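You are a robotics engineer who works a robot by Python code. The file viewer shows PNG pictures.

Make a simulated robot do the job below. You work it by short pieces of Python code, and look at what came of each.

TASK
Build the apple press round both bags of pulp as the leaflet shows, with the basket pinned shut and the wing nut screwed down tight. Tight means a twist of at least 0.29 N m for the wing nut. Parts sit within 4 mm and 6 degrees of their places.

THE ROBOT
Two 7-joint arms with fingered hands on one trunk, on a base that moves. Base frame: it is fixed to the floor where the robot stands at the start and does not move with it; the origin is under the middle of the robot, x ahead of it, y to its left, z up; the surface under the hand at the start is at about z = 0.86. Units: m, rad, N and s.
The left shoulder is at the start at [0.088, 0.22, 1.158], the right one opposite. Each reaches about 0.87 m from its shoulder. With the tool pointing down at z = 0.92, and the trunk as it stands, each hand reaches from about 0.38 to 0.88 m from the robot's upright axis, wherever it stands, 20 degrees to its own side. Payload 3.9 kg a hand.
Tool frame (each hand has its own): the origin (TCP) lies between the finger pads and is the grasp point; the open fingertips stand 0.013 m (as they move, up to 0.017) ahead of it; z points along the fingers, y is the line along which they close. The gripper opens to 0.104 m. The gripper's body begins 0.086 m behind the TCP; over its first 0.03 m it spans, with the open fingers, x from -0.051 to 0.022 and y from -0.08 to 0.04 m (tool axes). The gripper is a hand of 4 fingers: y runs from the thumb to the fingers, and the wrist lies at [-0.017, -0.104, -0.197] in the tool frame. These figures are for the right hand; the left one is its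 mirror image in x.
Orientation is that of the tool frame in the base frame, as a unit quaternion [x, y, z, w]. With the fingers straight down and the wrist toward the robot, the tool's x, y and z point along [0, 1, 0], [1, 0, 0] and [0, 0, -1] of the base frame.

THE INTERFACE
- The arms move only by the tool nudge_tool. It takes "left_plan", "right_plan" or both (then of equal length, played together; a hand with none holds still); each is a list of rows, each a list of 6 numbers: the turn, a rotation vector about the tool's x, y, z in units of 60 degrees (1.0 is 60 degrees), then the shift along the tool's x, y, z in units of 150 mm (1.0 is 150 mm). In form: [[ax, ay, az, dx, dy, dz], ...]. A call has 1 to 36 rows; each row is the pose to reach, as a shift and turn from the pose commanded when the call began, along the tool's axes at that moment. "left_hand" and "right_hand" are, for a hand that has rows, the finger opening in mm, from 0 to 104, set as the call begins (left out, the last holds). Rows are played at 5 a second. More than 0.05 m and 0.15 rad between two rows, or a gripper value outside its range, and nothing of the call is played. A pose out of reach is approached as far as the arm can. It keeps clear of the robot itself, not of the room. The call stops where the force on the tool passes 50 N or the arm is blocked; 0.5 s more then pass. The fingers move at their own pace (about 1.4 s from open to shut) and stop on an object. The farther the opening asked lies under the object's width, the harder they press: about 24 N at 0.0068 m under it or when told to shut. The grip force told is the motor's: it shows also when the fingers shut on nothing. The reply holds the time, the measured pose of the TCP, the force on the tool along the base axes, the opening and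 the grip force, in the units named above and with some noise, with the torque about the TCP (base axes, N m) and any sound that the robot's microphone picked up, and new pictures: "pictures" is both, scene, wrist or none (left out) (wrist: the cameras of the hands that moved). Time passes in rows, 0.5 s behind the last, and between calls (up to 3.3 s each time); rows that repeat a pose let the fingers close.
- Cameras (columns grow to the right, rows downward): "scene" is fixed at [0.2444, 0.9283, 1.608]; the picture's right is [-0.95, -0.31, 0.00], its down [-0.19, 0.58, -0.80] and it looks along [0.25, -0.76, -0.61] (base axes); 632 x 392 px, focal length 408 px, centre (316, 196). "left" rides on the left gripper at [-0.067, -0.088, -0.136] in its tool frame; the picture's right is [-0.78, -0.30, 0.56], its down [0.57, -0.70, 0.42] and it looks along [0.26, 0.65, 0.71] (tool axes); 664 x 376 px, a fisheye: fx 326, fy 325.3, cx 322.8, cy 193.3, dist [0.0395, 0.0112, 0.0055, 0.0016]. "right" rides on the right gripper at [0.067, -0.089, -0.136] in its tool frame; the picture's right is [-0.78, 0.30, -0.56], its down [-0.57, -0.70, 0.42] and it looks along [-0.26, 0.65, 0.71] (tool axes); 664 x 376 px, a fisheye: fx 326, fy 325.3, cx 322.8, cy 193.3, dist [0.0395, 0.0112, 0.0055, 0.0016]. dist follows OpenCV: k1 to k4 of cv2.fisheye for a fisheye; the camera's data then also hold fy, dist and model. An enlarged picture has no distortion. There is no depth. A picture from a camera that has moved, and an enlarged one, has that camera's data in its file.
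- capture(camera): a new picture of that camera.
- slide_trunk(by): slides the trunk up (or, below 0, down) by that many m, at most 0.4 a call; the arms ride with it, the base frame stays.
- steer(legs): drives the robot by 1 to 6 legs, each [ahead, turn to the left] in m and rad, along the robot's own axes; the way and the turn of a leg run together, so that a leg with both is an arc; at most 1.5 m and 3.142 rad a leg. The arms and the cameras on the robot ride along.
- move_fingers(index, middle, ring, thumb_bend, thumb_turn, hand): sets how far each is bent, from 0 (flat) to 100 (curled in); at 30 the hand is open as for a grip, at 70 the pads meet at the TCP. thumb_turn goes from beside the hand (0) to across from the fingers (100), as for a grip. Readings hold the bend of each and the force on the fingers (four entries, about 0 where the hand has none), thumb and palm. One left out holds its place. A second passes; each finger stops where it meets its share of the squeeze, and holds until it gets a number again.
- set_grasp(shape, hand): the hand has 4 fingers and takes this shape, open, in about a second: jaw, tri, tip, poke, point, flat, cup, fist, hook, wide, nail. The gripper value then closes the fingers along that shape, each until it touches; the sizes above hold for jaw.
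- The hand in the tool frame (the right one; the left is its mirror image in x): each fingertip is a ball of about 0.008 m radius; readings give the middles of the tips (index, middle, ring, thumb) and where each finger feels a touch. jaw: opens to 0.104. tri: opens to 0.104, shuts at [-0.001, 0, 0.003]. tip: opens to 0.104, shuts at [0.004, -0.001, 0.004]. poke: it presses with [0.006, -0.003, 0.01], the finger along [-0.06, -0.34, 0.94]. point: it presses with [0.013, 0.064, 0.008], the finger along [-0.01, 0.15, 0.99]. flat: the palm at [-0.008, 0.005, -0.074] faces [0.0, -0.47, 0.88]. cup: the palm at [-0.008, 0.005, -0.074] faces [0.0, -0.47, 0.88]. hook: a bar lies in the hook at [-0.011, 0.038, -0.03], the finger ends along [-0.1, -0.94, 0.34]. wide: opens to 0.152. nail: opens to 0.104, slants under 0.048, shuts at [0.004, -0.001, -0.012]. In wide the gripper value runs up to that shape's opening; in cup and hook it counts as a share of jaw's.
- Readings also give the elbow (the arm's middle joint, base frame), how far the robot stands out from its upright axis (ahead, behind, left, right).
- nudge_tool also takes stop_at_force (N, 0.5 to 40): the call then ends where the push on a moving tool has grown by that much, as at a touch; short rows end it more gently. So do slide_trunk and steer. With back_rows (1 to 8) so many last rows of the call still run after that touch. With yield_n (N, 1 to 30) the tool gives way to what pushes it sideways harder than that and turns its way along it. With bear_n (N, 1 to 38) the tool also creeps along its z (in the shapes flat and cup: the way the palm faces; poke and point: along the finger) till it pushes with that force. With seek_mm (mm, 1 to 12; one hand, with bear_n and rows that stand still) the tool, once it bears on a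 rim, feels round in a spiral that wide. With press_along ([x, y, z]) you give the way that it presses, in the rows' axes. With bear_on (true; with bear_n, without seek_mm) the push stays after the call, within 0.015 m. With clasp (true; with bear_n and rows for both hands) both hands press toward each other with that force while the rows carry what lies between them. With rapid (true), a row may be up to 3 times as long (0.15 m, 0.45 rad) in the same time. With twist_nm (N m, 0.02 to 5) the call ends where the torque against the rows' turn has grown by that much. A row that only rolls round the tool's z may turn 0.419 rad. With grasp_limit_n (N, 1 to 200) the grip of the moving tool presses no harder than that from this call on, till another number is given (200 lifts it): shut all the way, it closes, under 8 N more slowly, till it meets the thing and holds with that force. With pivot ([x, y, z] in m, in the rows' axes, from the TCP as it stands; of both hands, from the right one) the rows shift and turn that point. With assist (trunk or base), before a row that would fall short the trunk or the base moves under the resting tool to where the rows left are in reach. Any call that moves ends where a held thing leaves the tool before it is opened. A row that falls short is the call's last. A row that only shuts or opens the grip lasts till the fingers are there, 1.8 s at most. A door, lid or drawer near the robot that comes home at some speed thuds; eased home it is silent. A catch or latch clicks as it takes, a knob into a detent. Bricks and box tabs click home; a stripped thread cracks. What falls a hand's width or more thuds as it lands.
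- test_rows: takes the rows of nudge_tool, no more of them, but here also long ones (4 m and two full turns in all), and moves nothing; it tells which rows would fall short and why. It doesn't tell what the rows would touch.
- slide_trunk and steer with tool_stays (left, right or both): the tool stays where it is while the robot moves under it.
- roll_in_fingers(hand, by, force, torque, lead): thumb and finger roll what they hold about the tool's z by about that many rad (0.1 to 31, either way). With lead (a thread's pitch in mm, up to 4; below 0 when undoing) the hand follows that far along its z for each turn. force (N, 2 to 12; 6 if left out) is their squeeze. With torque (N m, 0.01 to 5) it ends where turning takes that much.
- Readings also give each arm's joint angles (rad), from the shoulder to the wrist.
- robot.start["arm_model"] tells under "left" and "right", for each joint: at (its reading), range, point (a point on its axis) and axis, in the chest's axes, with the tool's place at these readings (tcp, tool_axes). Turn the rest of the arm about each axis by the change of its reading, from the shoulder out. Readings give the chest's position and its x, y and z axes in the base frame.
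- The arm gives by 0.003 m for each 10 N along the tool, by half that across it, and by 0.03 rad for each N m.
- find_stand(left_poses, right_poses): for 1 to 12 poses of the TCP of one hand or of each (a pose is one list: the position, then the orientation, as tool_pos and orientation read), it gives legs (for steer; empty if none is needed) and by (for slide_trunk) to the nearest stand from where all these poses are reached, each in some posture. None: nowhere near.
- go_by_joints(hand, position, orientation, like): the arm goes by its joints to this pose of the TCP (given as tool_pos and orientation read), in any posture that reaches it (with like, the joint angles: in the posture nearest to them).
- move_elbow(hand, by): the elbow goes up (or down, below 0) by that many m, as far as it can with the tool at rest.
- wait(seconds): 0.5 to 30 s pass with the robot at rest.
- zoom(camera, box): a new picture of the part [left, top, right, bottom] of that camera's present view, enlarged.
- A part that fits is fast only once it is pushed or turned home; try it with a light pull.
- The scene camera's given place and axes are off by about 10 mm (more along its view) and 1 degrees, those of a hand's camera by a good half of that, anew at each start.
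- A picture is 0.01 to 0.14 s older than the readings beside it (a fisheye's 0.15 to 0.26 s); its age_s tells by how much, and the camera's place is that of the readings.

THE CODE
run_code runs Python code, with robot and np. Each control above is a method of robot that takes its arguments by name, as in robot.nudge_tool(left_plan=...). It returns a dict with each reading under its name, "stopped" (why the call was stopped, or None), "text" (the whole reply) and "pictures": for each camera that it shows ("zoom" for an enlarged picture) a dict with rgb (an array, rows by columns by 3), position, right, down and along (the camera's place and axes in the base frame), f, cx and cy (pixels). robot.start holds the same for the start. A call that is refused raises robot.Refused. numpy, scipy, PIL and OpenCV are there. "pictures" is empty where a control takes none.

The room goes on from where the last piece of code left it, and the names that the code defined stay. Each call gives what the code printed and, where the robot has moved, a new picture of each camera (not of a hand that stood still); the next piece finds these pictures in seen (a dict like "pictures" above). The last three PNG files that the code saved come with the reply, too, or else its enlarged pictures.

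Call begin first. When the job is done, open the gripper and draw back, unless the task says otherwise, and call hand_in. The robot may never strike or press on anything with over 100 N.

Request:
begin()

```text
The code runs in /workdir/runs/start0.
time: 0.0
left_tool_pos: [0.5907, 0.1344, 1.1316]
left_orientation: [0.707, 0.707, 0.0, 0.0]
left_ft_force: [-0.4, 0.3, 0.6]
left_ft_torque: [-0.01, -0.02, 0.03]
left_width: 0.1039
left_grasp_force: 0.0
left_shape: jaw
left_bend: [30.0, 30.0, 30.0, 30.0, 98.0]
left_finger forces: [0.1, 0.0, 0.0, 0.0, 0.0, 0.1]
left_fingertips: [[-0.012, 0.0591, 0.0034], [0.0106, 0.0599, 0.0034], [0.0348, 0.0606, 0.0], [0.0004, -0.0586, 0.0014]]
left_joint angles: [1.091, 0.817, -0.499, 1.977, 0.913, -1.873, 0.958]
left_elbow: [0.3294, 0.374, 1.1042]
right_tool_pos: [0.4963, -0.3466, 1.1865]
right_orientation: [0.708, 0.706, 0.001, -0.001]
right_ft_force: [-0.3, 1.3, -0.2]
right_ft_torque: [0.02, 0.01, 0.01]
right_width: 0.1034
right_grasp_force: 0.1
right_shape: jaw
right_bend: [30.0, 30.0, 30.0, 30.0, 98.0]
right_finger forces: [0.0, 0.0, 0.1, 0.0, 0.0, 0.0]
right_fingertips: [[0.0118, 0.0595, 0.0038], [-0.0119, 0.0599, 0.0043], [-0.0348, 0.0598, -0.0004], [-0.0003, -0.0603, 0.0008]]
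right_joint angles: [0.853, 2.039, -0.372, 2.135, 1.836, -1.216, 0.632]
right_elbow: [0.0724, -0.4803, 1.2811]
trunk travel left (down, up): [-0.6, 0.34]
robot x, y, heading: [-0.0026, 0.0007, -0.001]
stands out: [0.669, 0.235, 0.45, 0.561]
chest position: [-0.0002, -0.0007, 1.1477]
chest axes: [[1.0, 0.0, -0.0002], [0.0, 1.0, 0.0001], [0.0002, -0.0001, 1.0]]
at 0 s; pictures: scene, right, left
```

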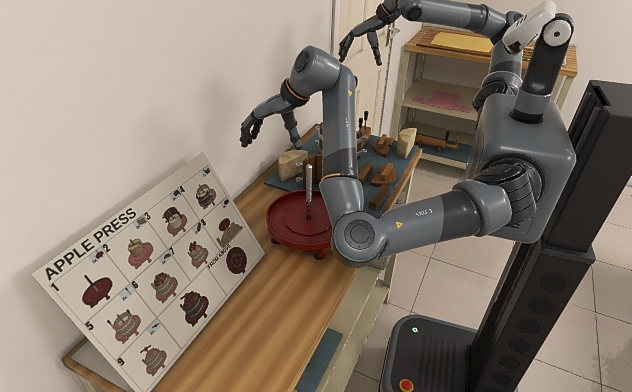

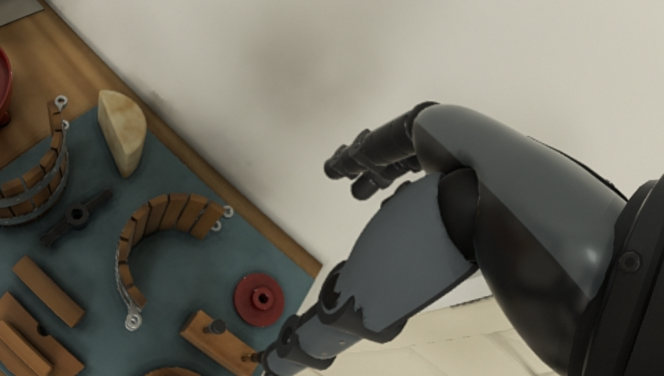

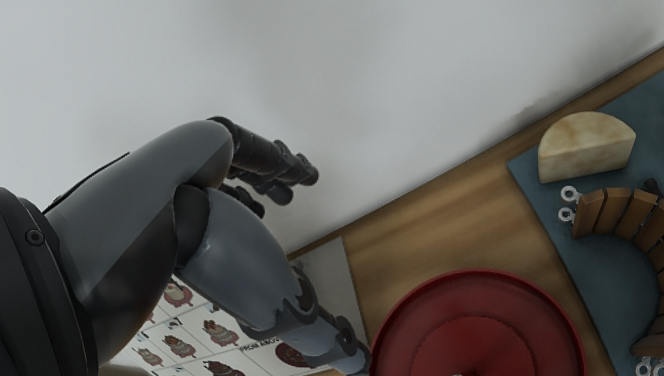

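```python
import numpy as np
from PIL import Image
print(robot.start.keys())
print(robot.start['arm_model'])
def save(p,name):
    Image.fromarray(np.asarray(p['rgb']).astype(np.uint8)).save(name)
r=robot.zoom(camera='scene',box=[20,140,280,392])
print(r.keys()); print({k:(v if k!='rgb' else v.shape) for k,v in r['pictures']['zoom'].items()})
save(r['pictures']['zoom'],'a.png')
r=robot.zoom(camera='scene',box=[250,90,440,270])
save(r['pictures']['zoom'],'b.png')
for k,p in robot.start['pictures'].items(): print(k,{a:(v if a!='rgb' else v.shape) for a,v in p.items()})
```

```text
dict_keys(['stopped', 'text', 'time', 'left_tool_pos', 'left_orientation', 'left_ft_force', 'left_ft_torque', 'left_width', 'left_grasp_force', 'left_shape', 'left_bend', 'left_finger forces', 'left_fingertips', 'left_joint angles', 'left_elbow', 'right_tool_pos', 'right_orientation', 'right_ft_force', 'right_ft_torque', 'right_width', 'right_grasp_force', 'right_shape', 'right_bend', 'right_finger forces', 'right_fingertips', 'right_joint angles', 'right_elbow', 'trunk travel left (down, up)', 'robot x, y, heading', 'stands out', 'chest position', 'chest axes', 'pictures', 'arm_model'])
{'left': {'at': [1.09135, 0.81699, -0.49934, 1.97746, 0.91368, -1.87309, 0.95749], 'range': [[-1.15192, 2.96706], [-0.40143, 2.56563], [-2.56563, 2.56563], [0.03491, 2.51327], [-2.86234, 2.86234], [-2.00713, 2.00713], [-3.00197, 3.00197]], 'point': [[0.0698, 0.1536, 0.0001], [0.088, 0.2199, 0.0106], [0.1549, 0.2711, -0.0099], [0.3294, 0.3729, -0.0425], [0.3861, 0.2969, 0.0192], [0.4864, 0.1515, 0.1812], [0.5195, 0.1514, 0.1373]], 'axis': [[0.0001, -0.9554, -0.2955], [0.4611, -0.2621, 0.8477], [-0.7713, -0.5907, 0.2369], [0.1643, -0.5444, -0.8226], [-0.2596, 0.7806, -0.5685], [-0.6531, -0.5756, -0.4921], [-0.6019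, 0.0001, 0.7986]], 'slides': [False, False, False, False, False, False, False], 'tcp': [0.5909, 0.1346, -0.0153], 'tool_axes': [[0.0, 1.0, -0.0002], [1.0, 0.0, 0.0001], [0.0001, -0.0002, -1.0]]}, 'right': {'at': [0.85399, 2.03924, -0.37228, 2.13471, 1.83609, -1.21719, 0.63233], 'range': [[-1.15192, 2.96706], [-0.40143, 2.56563], [-2.56563, 2.56563], [0.03491, 2.51327], [-2.86234, 2.86234], [-2.00713, 2.00713], [-3.00197, 3.00197]], 'point': [[0.0698, -0.1535, 0.0001], [0.0853, -0.2209, 0.0068], [0.0743, -0.2998, 0.0412], [0.075, -0.4814, 0.1353], [0.1746, -0.4427, 0.1724], [0.392, -0.3642, 0.236], [0.4252, -0.3642, 0.1921]], 'axis': [[-0.0001, -0.9553, 0.2956], [-0.6568, -0.2228, -0.7203], [-0.1264, -0.9093, 0.3966], [-0.4536, 0.4085, 0.7921], [0.8132, 0.5534, 0.1803], [0.4708, -0.8076, 0.3552], [0.6026, 0.0003, -0.7981]], 'slides': [False, False, False, False, False, False, False], 'tcp': [0.4967, -0.3473, 0.0396], 'tool_axes': [[0.0011, 1.0, 0.0012], [1.0, -0.0011, 0.001], [0.001, 0.0012, -1.0]]}}
dict_keys(['stopped', 'text', '1.56 times; it has an f, cx and cy of its own', 'pictures'])
{'position': array([0.2444, 0.9283, 1.608 ]), 'right': array([-0.9498, -0.3129,  0.    ]), 'down': array([-0.1896,  0.5755, -0.7955]), 'along': array([ 0.2489, -0.7556, -0.606 ]), 'f': 633.9, 'cx': 491.6, 'cy': 87.1, 'age_s': 0.037, 'rgb': (392, 632, 3)}
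scene {'position': array([0.2444, 0.9283, 1.608 ]), 'right': array([-0.9498, -0.3129,  0.    ]), 'down': array([-0.1896,  0.5755, -0.7955]), 'along': array([ 0.2489, -0.7556, -0.606 ]), 'f': 407.5, 'cx': 316.0, 'cy': 196.0, 'age_s': 0.037, 'rgb': (392, 632, 3)}
right {'position': array([ 0.4091, -0.2788,  1.323 ]), 'right': array([ 0.2958, -0.776 ,  0.5571]), 'down': array([-0.7011, -0.5725, -0.4252]), 'along': array([ 0.6489, -0.2648, -0.7134]), 'f': 326.0, 'cx': 322.8, 'cy': 193.3, 'fy': 325.3, 'dist': array([0.0395, 0.0112, 0.0055, 0.0016]), 'model': 'fisheye', 'age_s': 0.199, 'rgb': (376, 664, 3)}
left {'position': array([0.5026, 0.0668, 1.2691]), 'right': array([-0.2962, -0.775 , -0.5584]), 'down': array([-0.7019,  0.573 , -0.423 ]), 'along': array([ 0.6478,  0.2666, -0.7137]), 'f': 326.0, 'cx': 322.8, 'cy': 193.3, 'fy': 325.3, 'dist': array([0.0395, 0.0112, 0.0055, 0.0016]), 'model': 'fisheye', 'age_s': 0.234, 'rgb': (376, 664, 3)}
at 0 s; pictures: a.png, b.png
```

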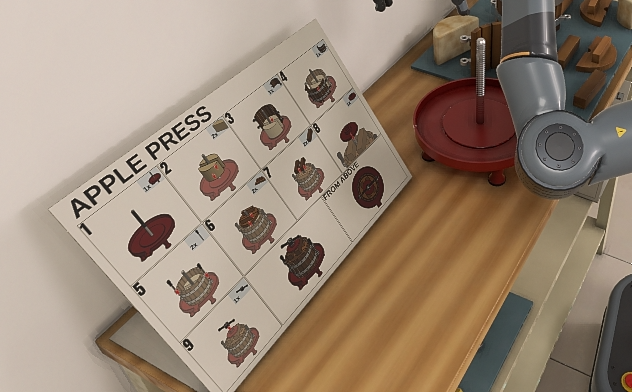

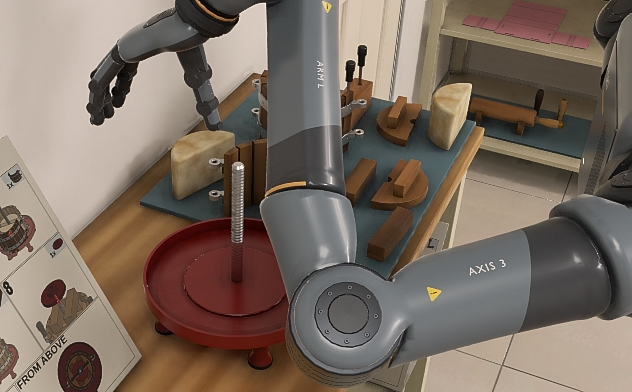

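```python
def zm(cam,box):
    r=robot.zoom(camera=cam,box=[int(b) for b in box]); return r['pictures']['zoom']
def zc(cx,cy,w=105,cam='scene'):
    h=w*392/632 if cam=='scene' else w*376/664
    return zm(cam,[cx-w/2,cy-h/2,cx+w/2,cy+h/2])
def grid(ps,name,n=2):
    ims=[np.asarray(p['rgb'] if isinstance(p,dict) else p) for p in ps]
    while len(ims)%n: ims.append(np.zeros_like(ims[0]))
    Image.fromarray(np.vstack([np.hstack(ims[i:i+n]) for i in range(0,len(ims),n)]).astype(np.uint8)).save(name)
c=[(98,286),(140,250),(176,218),(206,194),(128,320),(166,284),(199,250),(229,226),(152,356),(196,306),(236,260)]
ps=[zc(x,y) for x,y in c]
grid(ps[:4],'a.png');grid(ps[4:8],'b.png');grid(ps[8:],'c.png')
```

```text
at 0 s; pictures: a.png, b.png, c.png
```

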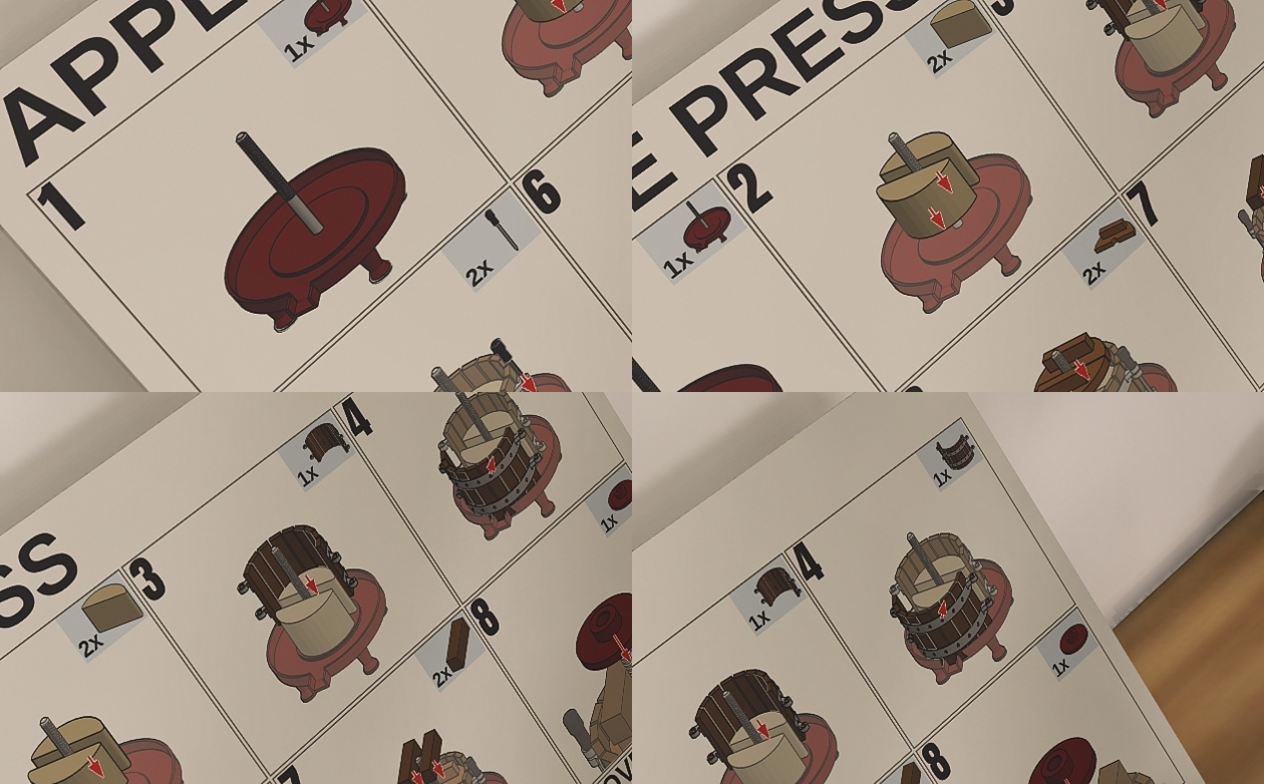

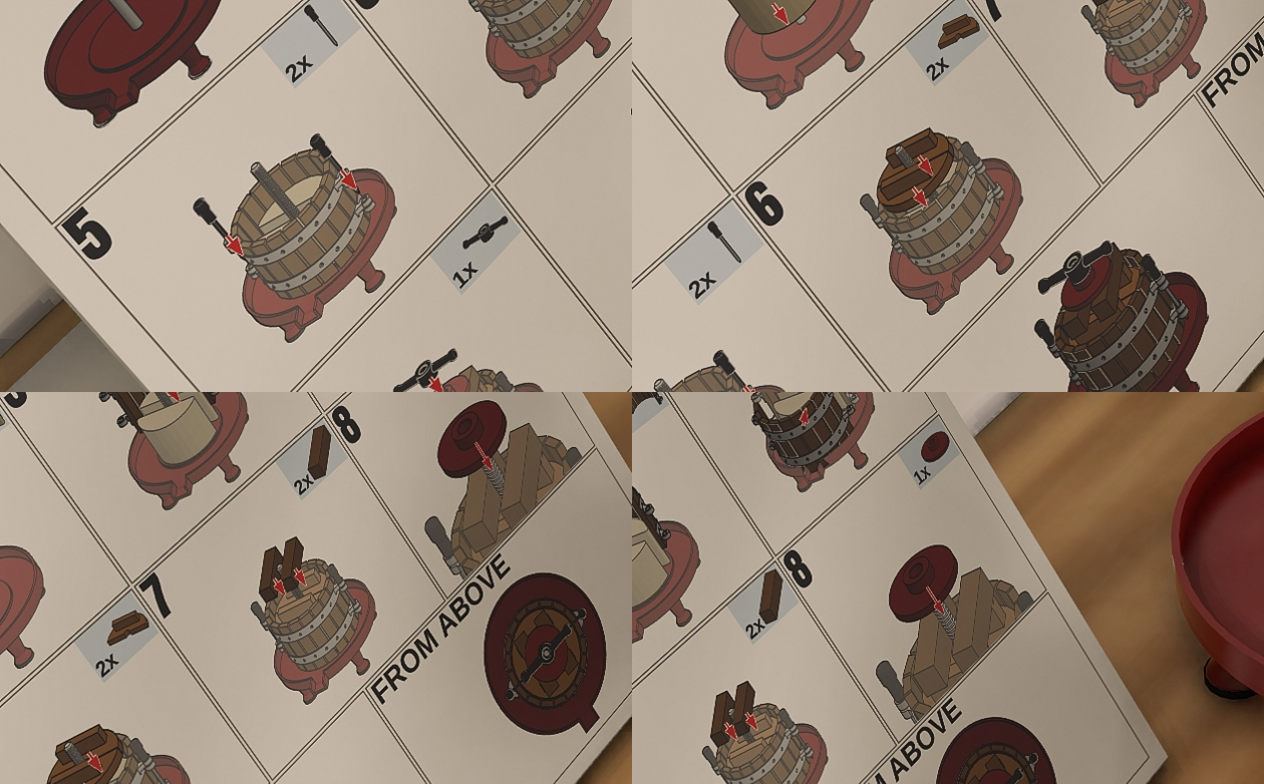

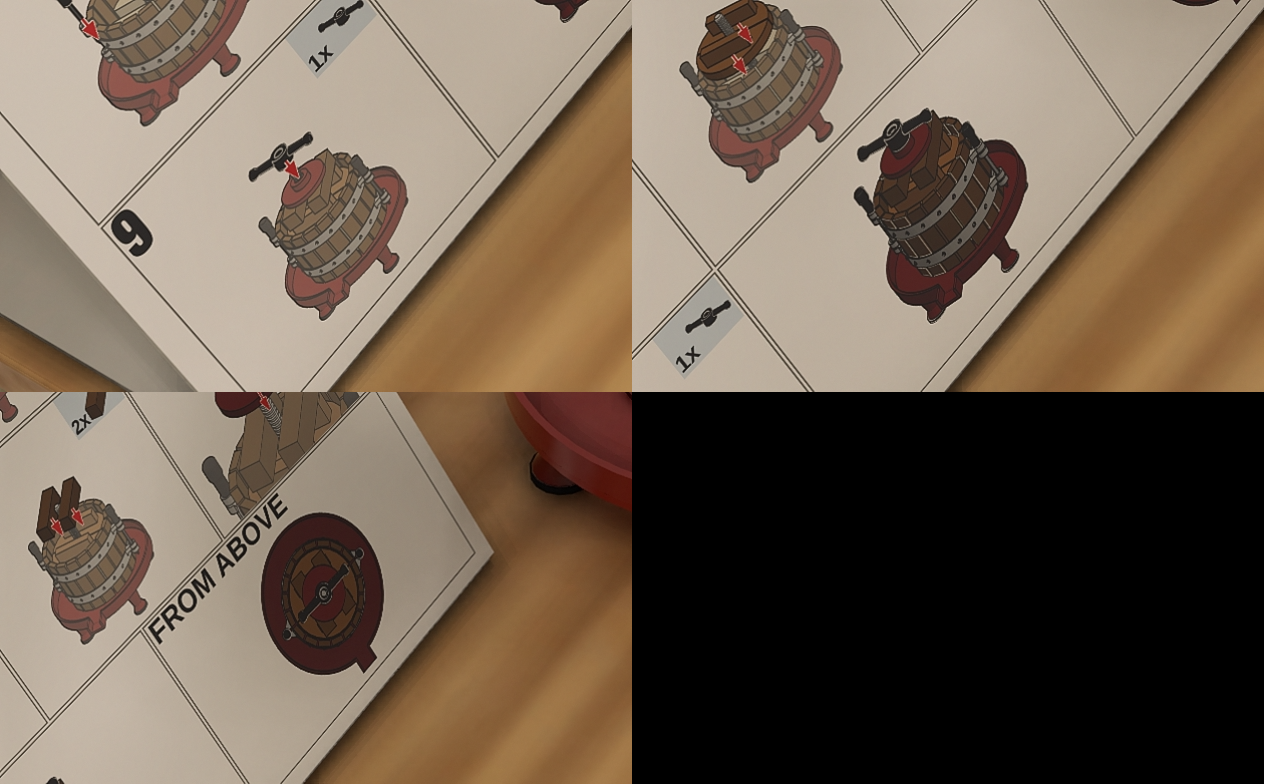

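```python
import cv2, pickle, time
from scipy.spatial.transform import Rotation as Rot, Slerp
from PIL import ImageDraw
np.set_printoptions(precision=4,suppress=True,linewidth=160)
S={'last':robot.start}
def upd(r):
    S['last']={**S['last'],**r}; return r
def pose(h):
    r=S['last']; return np.array(r[h+'_tool_pos'],float), Rot.from_quat(r[h+'_orientation']).as_matrix()
def ray(p,u,v):
    if p.get('model')=='fisheye':
        K=np.array([[p['f'],0,p['cx']],[0,p['fy'],p['cy']],[0,0,1]])
        x,y=cv2.fisheye.undistortPoints(np.array([[[u,v]]],float),K,np.array(p['dist'],float))[0,0]
    else:
        x=(u-p['cx'])/p['f'];y=(v-p['cy'])/p.get('fy',p['f'])
    d=x*np.array(p['right'])+y*np.array(p['down'])+np.array(p['along'])
    return np.array(p['position'],float),d/np.linalg.norm(d)
def onz(p,u,v,z):
    o,d=ray(p,u,v); return o+d*(z-o[2])/d[2]
def proj(p,X):
    X=np.atleast_2d(X)-np.array(p['position'])
    c=np.stack([X@np.array(p['right']),X@np.array(p['down']),X@np.array(p['along'])],1)
    if p.get('model')=='fisheye':
        r=np.hypot(c[:,0],c[:,1])+1e-12; th=np.arctan2(r,c[:,2]); k=p['dist']
        td=th*(1+k[0]*th**2+k[1]*th**4+k[2]*th**6+k[3]*th**8)
        return np.stack([p['cx']+p['f']*td*c[:,0]/r,p['cy']+p['fy']*td*c[:,1]/r],1)
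    return np.stack([p['cx']+p['f']*c[:,0]/c[:,2],p['cy']+p.get('fy',p['f'])*c[:,1]/c[:,2]],1)
def tri(obs):
    A=np.zeros((3,3));b=np.zeros(3);rs=[]
    for p,u,v in obs:
        o,d=ray(p,u,v);M=np.eye(3)-np.outer(d,d);A+=M;b+=M@o;rs.append((o,M))
    X=np.linalg.solve(A,b)
    return X,np.array([np.linalg.norm(M@(X-o)) for o,M in rs])
sc=robot.start['pictures']['scene'];L0=robot.start['pictures']['left'];R0=robot.start['pictures']['right']
for n,(u,v,z) in dict(tray=(308,217,.89),spindletop=(309,166,1.04),bag1=(292,175,.86),bag2=(406,152,.86),lf1=(262,257,.86),lf2=(152,392,.86),edge=(392,215,.86),edge2=(422,148,.86),back=(300,140,.86),back2=(63,358,.86)).items():
    print(n,onz(sc,u,v,z))
print('R', [ (n,onz(R0,u,v,z)) for n,(u,v,z) in dict(bag=(120,130,.92),nut=(77,215,.87),washer=(260,300,.87),corner=(322,265,.86),pins=(217,328,.95)).items()])
print('L', [ (n,onz(L0,u,v,z)) for n,(u,v,z) in dict(bag=(585,130,.92),tray=(478,376,.89),wall=(288,255,.86),wall2=(664,48,.86)).items()])
```

```text
tray [0.5305 0.1295 0.89  ]
spindletop [0.5341 0.1059 1.04  ]
bag1 [ 0.6609 -0.0869  0.86  ]
bag2 [ 0.3301 -0.3471  0.86  ]
lf1 [0.6017 0.2805 0.86  ]
lf2 [0.6529 0.6613 0.86  ]
edge [0.3176 0.0128 0.86  ]
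edge2 [ 0.2797 -0.3928  0.86  ]
back [ 0.7146 -0.3102  0.86  ]
back2 [0.8634 0.6586 0.86  ]
R [('bag', array([ 0.6452, -0.1144,  0.92  ])), ('nut', array([ 0.5266, -0.1369,  0.87  ])), ('washer', array([ 0.572, -0.421,  0.87 ])), ('corner', array([ 0.69  , -0.5023,  0.86  ])), ('pins', array([ 0.4864, -0.363 ,  0.95  ]))]
L [('bag', array([ 0.6577, -0.1272,  0.92  ])), ('tray', array([0.506 , 0.1276, 0.89  ])), ('wall', array([0.806 , 0.3234, 0.86  ])), ('wall2', array([ 0.7021, -0.3675,  0.86  ]))]
at 0 s; pictures: none, as the robot has not moved
```

```python
RD=np.array([[0,1,0],[1,0,0],[0,0,-1.]])
def Rz(a): return Rot.from_euler('z',a,degrees=True).as_matrix()
def Rx(a): return Rot.from_euler('x',a,degrees=True).as_matrix()
def Ry(a): return Rot.from_euler('y',a,degrees=True).as_matrix()
def ori(yaw=0,pitch=0,roll=0):
    # pitch>0: fingers point ahead (tool z toward tool y)
    return Rz(yaw)@RD@Rx(-pitch)@Ry(roll)
def mkrows(p0,R0,wps,step=0.03,astep=0.12):
    rows=[];pa,Ra=p0,R0
    for pb,Rb in wps:
        pb=np.array(pb,float); Rb=Ra if Rb is None else Rb
        rv=Rot.from_matrix(Ra.T@Rb).as_rotvec()
        n=max(1,int(np.ceil(max(np.linalg.norm(pb-pa)/step,np.linalg.norm(rv)/astep))))
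        for i in range(1,n+1):
            p=pa+(pb-pa)*i/n; R=Ra@Rot.from_rotvec(rv*i/n).as_matrix()
            rows.append((p,R))
        pa,Ra=pb,Rb
    return rows
def rel(p0,R0,rows):
    return [list(map(float,np.r_[Rot.from_matrix(R0.T@R).as_rotvec()/(np.pi/3),R0.T@(p-p0)/0.15])) for p,R in rows]
def brief(h,r=None):
    r=r or S['last']
    p,R=pose(h)
    yaw=np.degrees(np.arctan2(-R[0,0],R[1,0]))
    print(h,'p',p,'yaw %.1f'%yaw,'z',R[:,2].round(3),'F',r[h+'_ft_force'],'T',r[h+'_ft_torque'],'w',r[h+'_width'],'g',r[h+'_grasp_force'],'stop:',r.get('stopped'))
def path(h,wps,step=0.03,astep=0.12,grip=None,hold=0,quiet=False,**kw):
    p0,R0=pose(h); rows=mkrows(p0,R0,wps,step,astep); rows+= [rows[-1]]*hold
    while rows:
        ch,rows=rows[:36],rows[36:]
        a={h+'_plan':rel(p0,R0,ch)}
        if grip is not None: a[h+'_hand']=grip
        r=upd(robot.nudge_tool(**a,**kw))
        if r['stopped']: break
        p0,R0=ch[-1]
    if not quiet: brief(h)
    extra(r)
    return r
def extra(r):
    for l in r['text'].split('\n'):
        k=l.split(':')[0]
        if k in robot.start or k=='time': continue
        if l.strip(): print('   >>',l[:300])
def move(h,p=None,R=None,**kw):
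    p0,R0=pose(h)
    return path(h,[(p0 if p is None else p,R0 if R is None else R)],**kw)
def shift(h,d,**kw):
    p0,R0=pose(h); return path(h,[(p0+np.array(d),R0)],**kw)
def test(h,wps):
    p0,R0=pose(h); rows=mkrows(p0,R0,wps,0.06,0.25)
    r=robot.test_rows(**{h+'_plan':rel(p0,R0,rows)}); print(r['text']); return r
def cap(cam):
    return robot.capture(camera=cam)['pictures'][cam]
r=upd(robot.slide_trunk(by=0.15)); print(r['text'])
test('right',[([0.40,-0.27,1.15],ori(0,-35))])
test('left',[([0.45,0.2,1.2],ori(0,-35))])
```

```text
time: 2.4
left_tool_pos: [0.5913, 0.1347, 1.2816]
left_orientation: [0.707, 0.707, 0.0, 0.0]
left_ft_force: [0.6, 0.9, -0.1]
left_ft_torque: [-0.01, 0.01, 0.0]
left_width: 0.1039
left_grasp_force: 0.1
left_shape: jaw
left_bend: [30.0, 30.0, 30.0, 30.0, 98.0]
left_finger forces: [0.0, 0.0, 0.1, 0.0, 0.0, 0.0]
left_fingertips: [[-0.012, 0.0591, 0.0034], [0.0106, 0.0599, 0.0034], [0.0348, 0.0606, 0.0], [0.0004, -0.0586, 0.0014]]
left_joint angles: [1.094, 0.817, -0.499, 1.976, 0.915, -1.874, 0.956]
left_elbow: [0.3313, 0.3701, 1.2557]
right_tool_pos: [0.4982, -0.3484, 1.3358]
right_orientation: [0.708, 0.706, 0.001, -0.001]
right_ft_force: [0.1, 0.4, 0.6]
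right_ft_torque: [0.01, -0.01, 0.02]
right_width: 0.1034
right_grasp_force: 0.0
right_shape: jaw
right_bend: [30.0, 30.0, 30.0, 30.0, 98.0]
right_finger forces: [0.1, 0.1, 0.1, 0.0, 0.0, 0.0]
right_fingertips: [[0.0118, 0.0595, 0.0038], [-0.0119, 0.0599, 0.0043], [-0.0351, 0.0599, 0.0002], [-0.0003, -0.0603, 0.0008]]
right_joint angles: [0.831, 2.044, -0.346, 2.129, 1.843, -1.218, 0.628]
right_elbow: [0.0751, -0.4814, 1.4348]
trunk travel left (down, up): [-0.75, 0.19]
robot x, y, heading: [-0.0026, 0.0007, -0.001]
stands out: [0.669, 0.235, 0.449, 0.56]
chest position: [0.0011, -0.0005, 1.2944]
chest axes: [[1.0, 0.0, -0.0004], [0.0, 1.0, 0.0001], [0.0004, -0.0001, 1.0]]
every row is in reach
right fingertips at the last pose, as now bent (base frame): [[0.445, -0.257, 1.114], [0.446, -0.28, 1.113], [0.448, -0.304, 1.116], [0.349, -0.27, 1.184]]
every row is in reach
left fingertips at the last pose, as now bent (base frame): [[0.496, 0.188, 1.164], [0.497, 0.211, 1.162], [0.499, 0.235, 1.166], [0.4, 0.2, 1.234]]
at 2 s; pictures: scene, right, left
```

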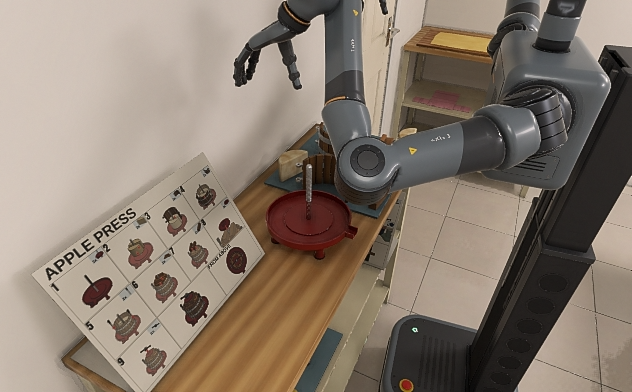

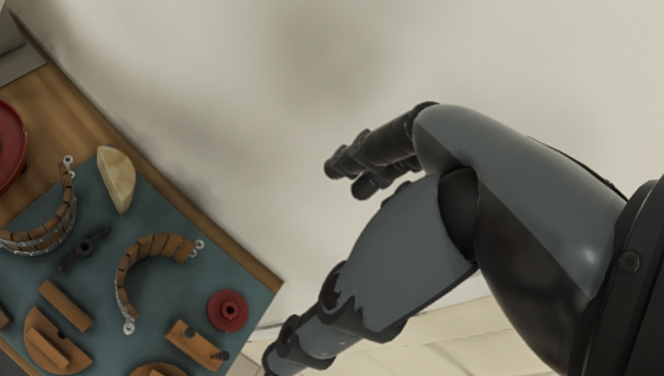

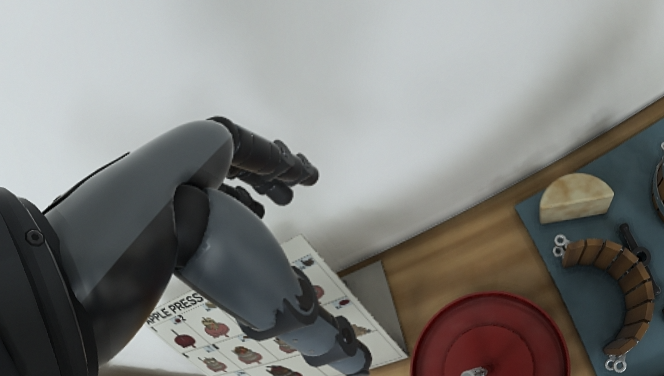

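```python
move('right',[0.42,-0.33,1.15],ori(0,-30))
move('left',[0.43,0.27,1.2],ori(0,-25))
print(S['last']['right_joint angles'],S['last']['left_joint angles'],S['last']['left_elbow'],S['last']['right_elbow'])
V={}
V['r1']=cap('right');V['l1']=cap('left');V['s1']=cap('scene')
```

```text
right p [ 0.4182 -0.329   1.1491] yaw 0.3 z [-0.496 -0.002 -0.868] F [-0.1, -0.7, -0.6] T [-0.02, -0.02, 0.02] w 0.1034 g 0.1 stop: None
   >> right joints allow a turn about the tool's z of: [2.618, -1.92]
left p [0.4283 0.269  1.199 ] yaw 0.1 z [-0.422 -0.    -0.906] F [-0.3, -0.4, -0.1] T [0.0, 0.0, 0.02] w 0.1039 g 0.0 stop: None
   >> left joints allow a turn about the tool's z of: [2.094, -2.618]
[0.628, 1.885, -0.506, 2.279, 1.81, -1.37, 0.709] [0.618, 1.602, -0.236, 2.321, 1.703, -1.648, 0.927] [0.1509, 0.5055, 1.3367] [0.1082, -0.4967, 1.396]
at 6 s; pictures: scene, right, left
```

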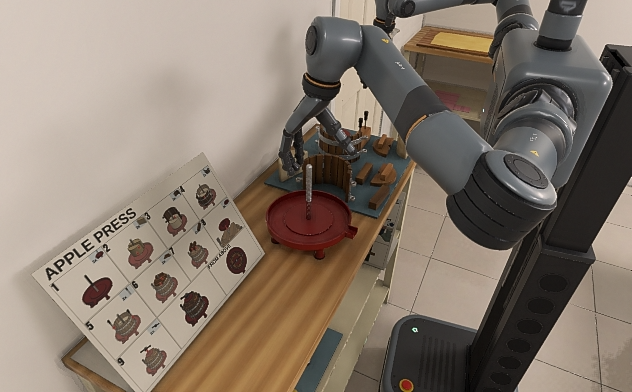

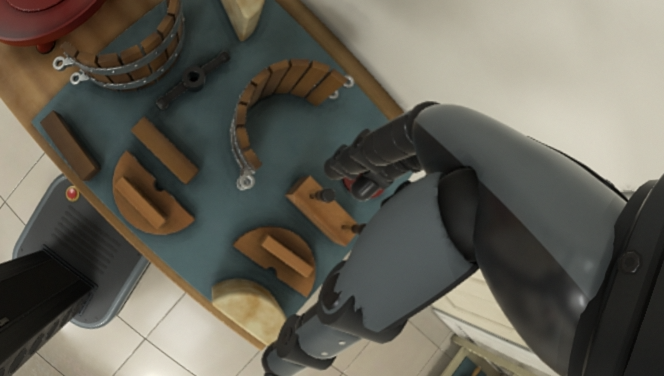

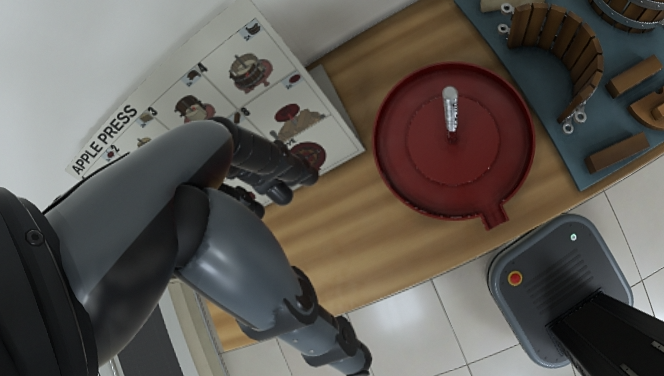

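```python
move('left',[0.48,0.62,1.13],ori(5,-5))
V['l2']=cap('left');V['s2']=cap('scene')
save(zm('scene',[255,105,425,210]),'a.png')
```

```text
left p [0.4822 0.6199 1.1289] yaw 5.0 z [-0.09  -0.01  -0.996] F [-0.1, 0.4, -0.4] T [-0.03, -0.01, 0.01] w 0.1039 g 0.2 stop: None
   >> left joints allow a turn about the tool's z of: [1.222, -2.967]
at 10 s; pictures: scene, left, a.png
```

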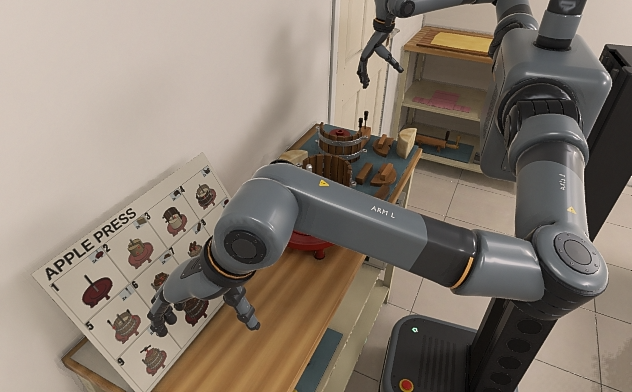

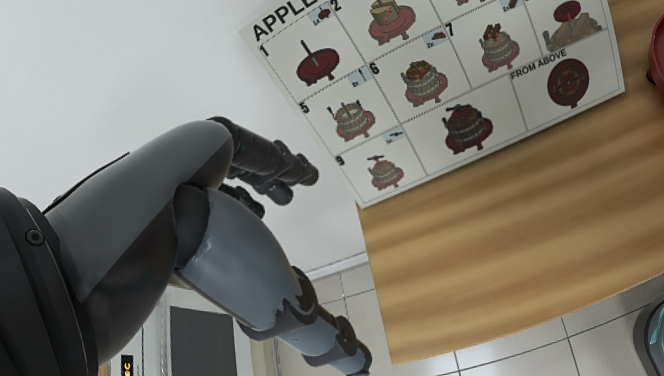

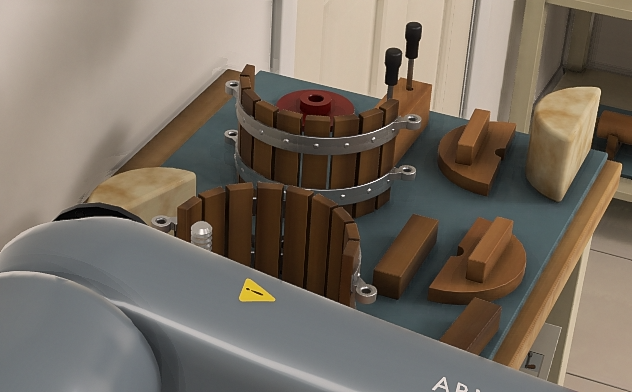

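```python
move('left',[0.54,0.55,1.13],ori(5,8))
V['l3']=cap('left')
```

```text
left p [0.5406 0.5495 1.1309] yaw 5.0 z [ 0.136  0.013 -0.991] F [0.5, -0.5, -0.3] T [-0.02, -0.01, 0.0] w 0.1039 g 0.1 stop: None
   >> left joints allow a turn about the tool's z of: [1.92, -2.793]
at 11 s; pictures: scene, left
```

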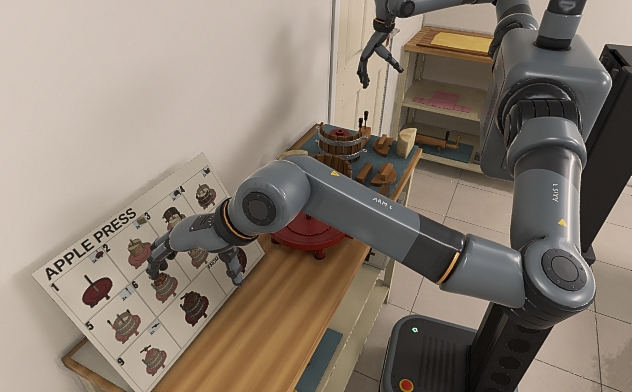

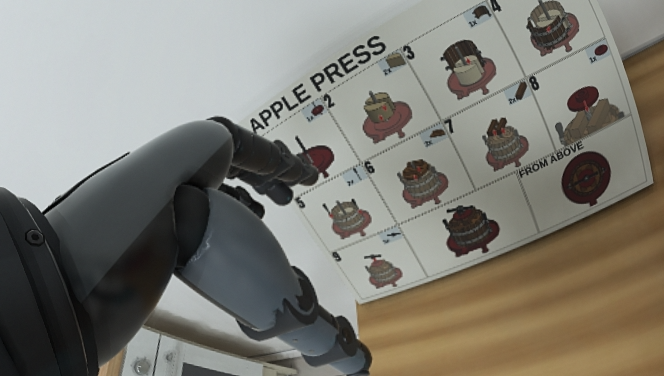

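```python
c=[(385,112),(468,68),(555,30),(350,215),(425,182),(505,143),(590,110),(585,178),(472,228),(382,268),(478,16)]
ps=[zc(x,max(y,37),w=130,cam='left') for x,y in c]
print(ps[0]['rgb'].shape)
grid(ps[:4],'a.png');grid(ps[4:8],'b.png');grid(ps[8:],'c.png')
```

```text
(664, 664, 3)
at 11 s; pictures: a.png, b.png, c.png
```

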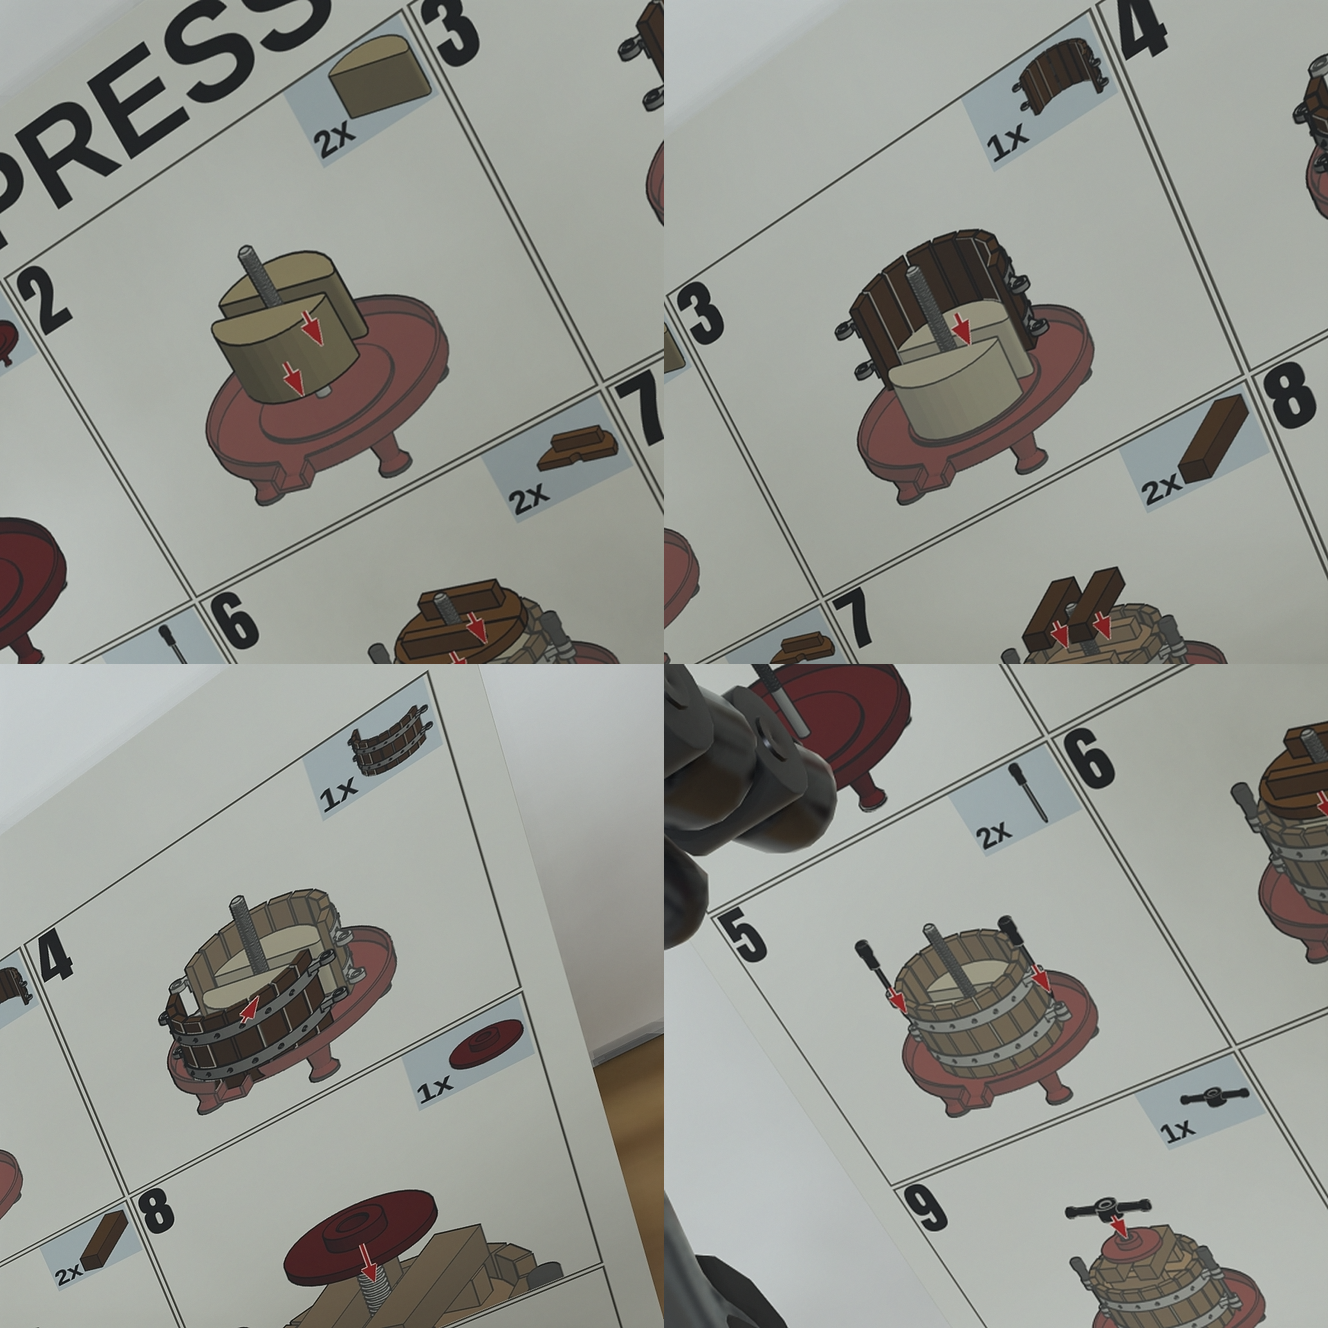

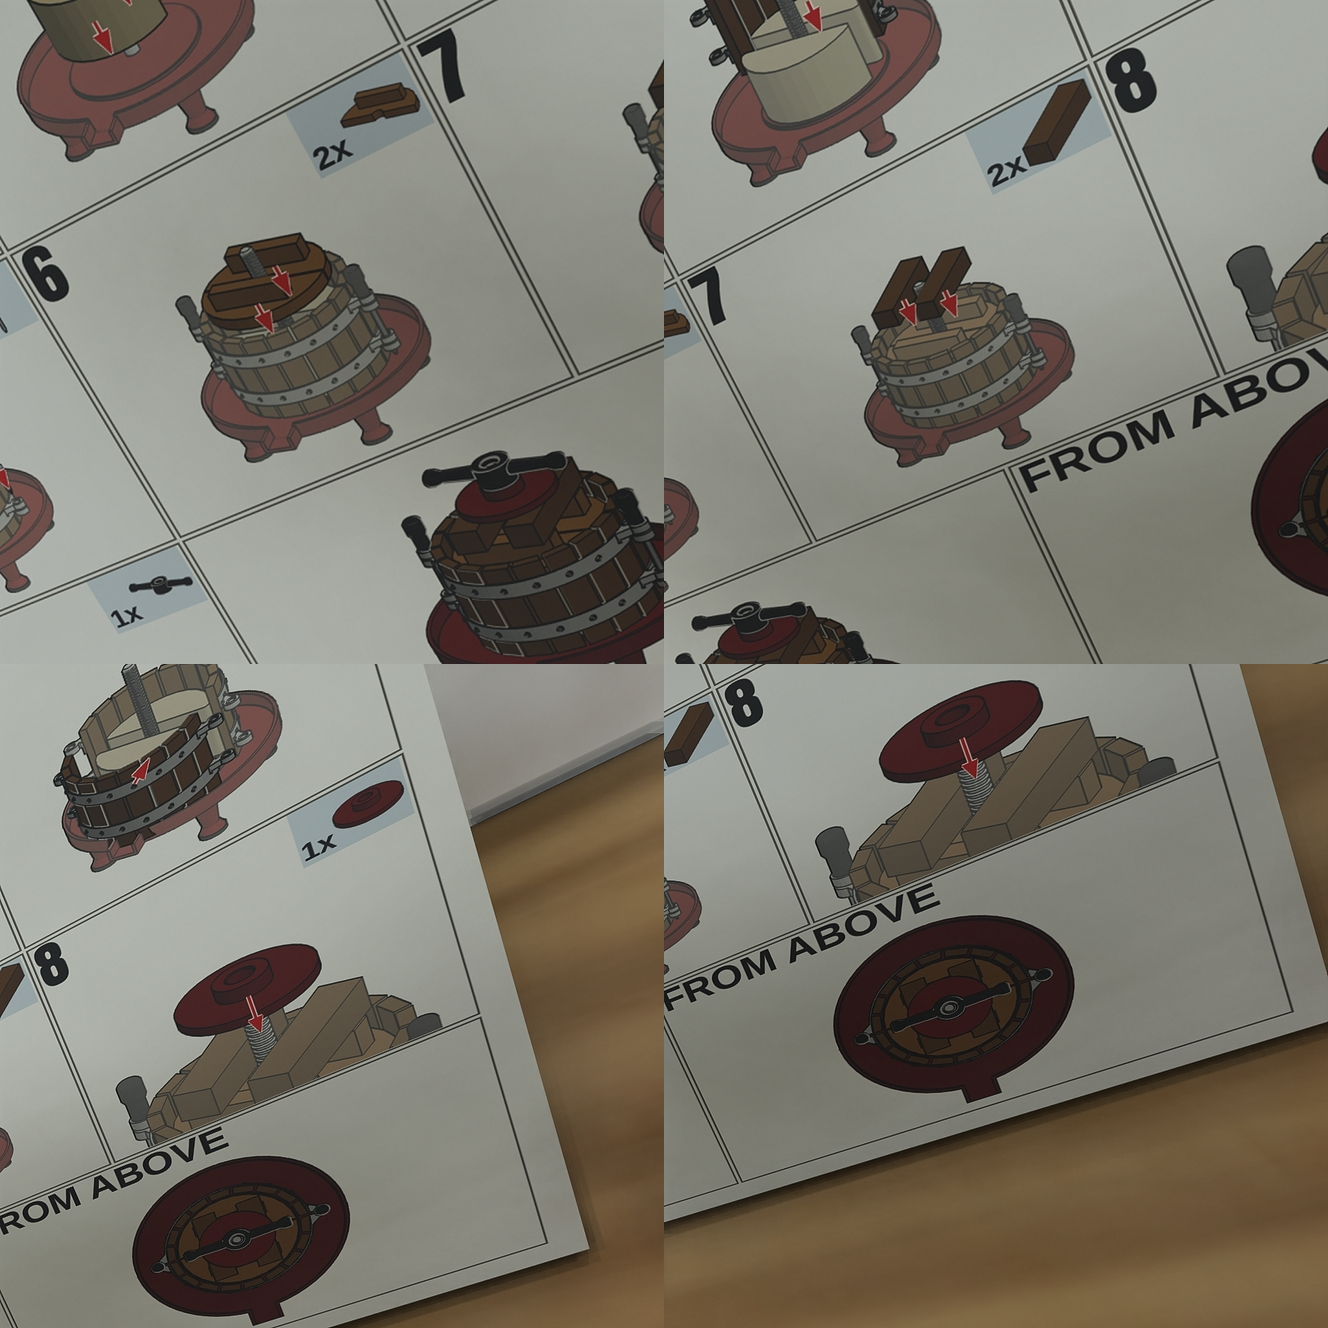

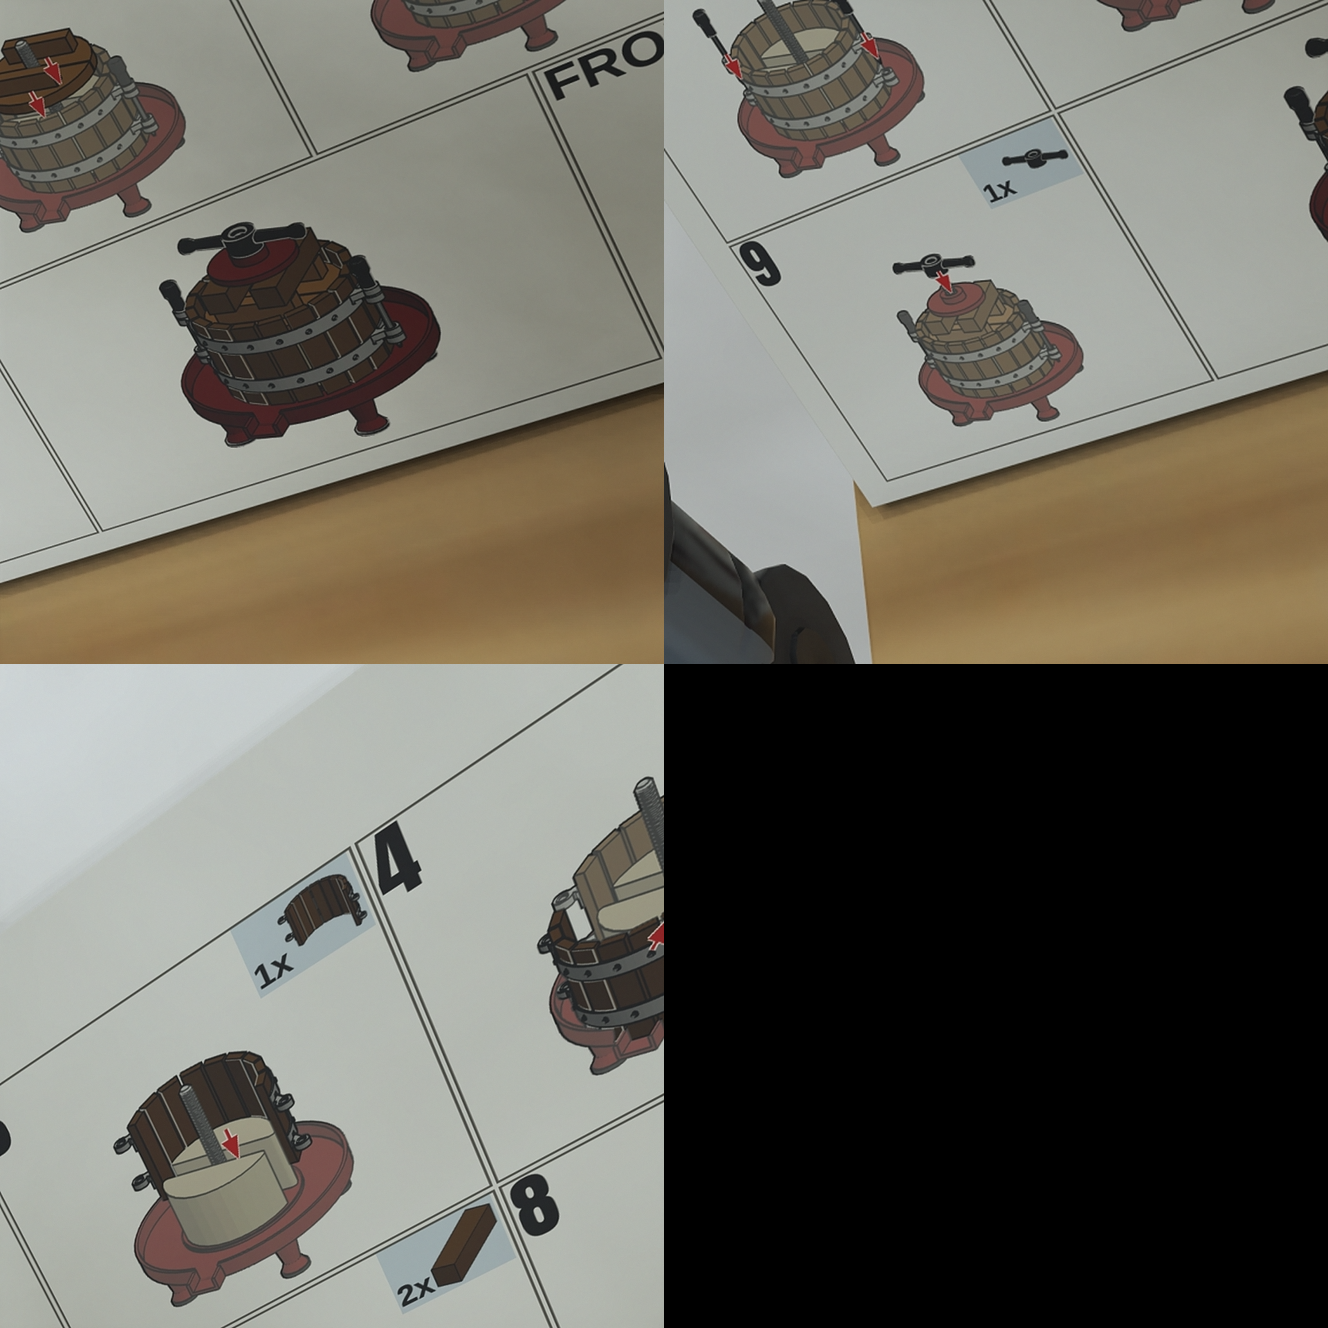

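```python
def zs(cam,cx,cy,w):
    return zm(cam,[cx-w/2,cy-w/2,cx+w/2,cy+w/2])
ps=[zs('left',*a) for a in [(470,230,66),(552,28,56),(585,178,60),(349,218,60)]]
print([p['f'] for p in ps])
grid(ps,'a.png')
ps=[zs('left',*a) for a in [(467,66,60),(479,15,28),(425,182,60),(505,143,60)]]
grid(ps,'b.png')
```

```text
[2477.0, 1843.9, 1950.4, 2477.0]
at 11 s; pictures: a.png, b.png
```

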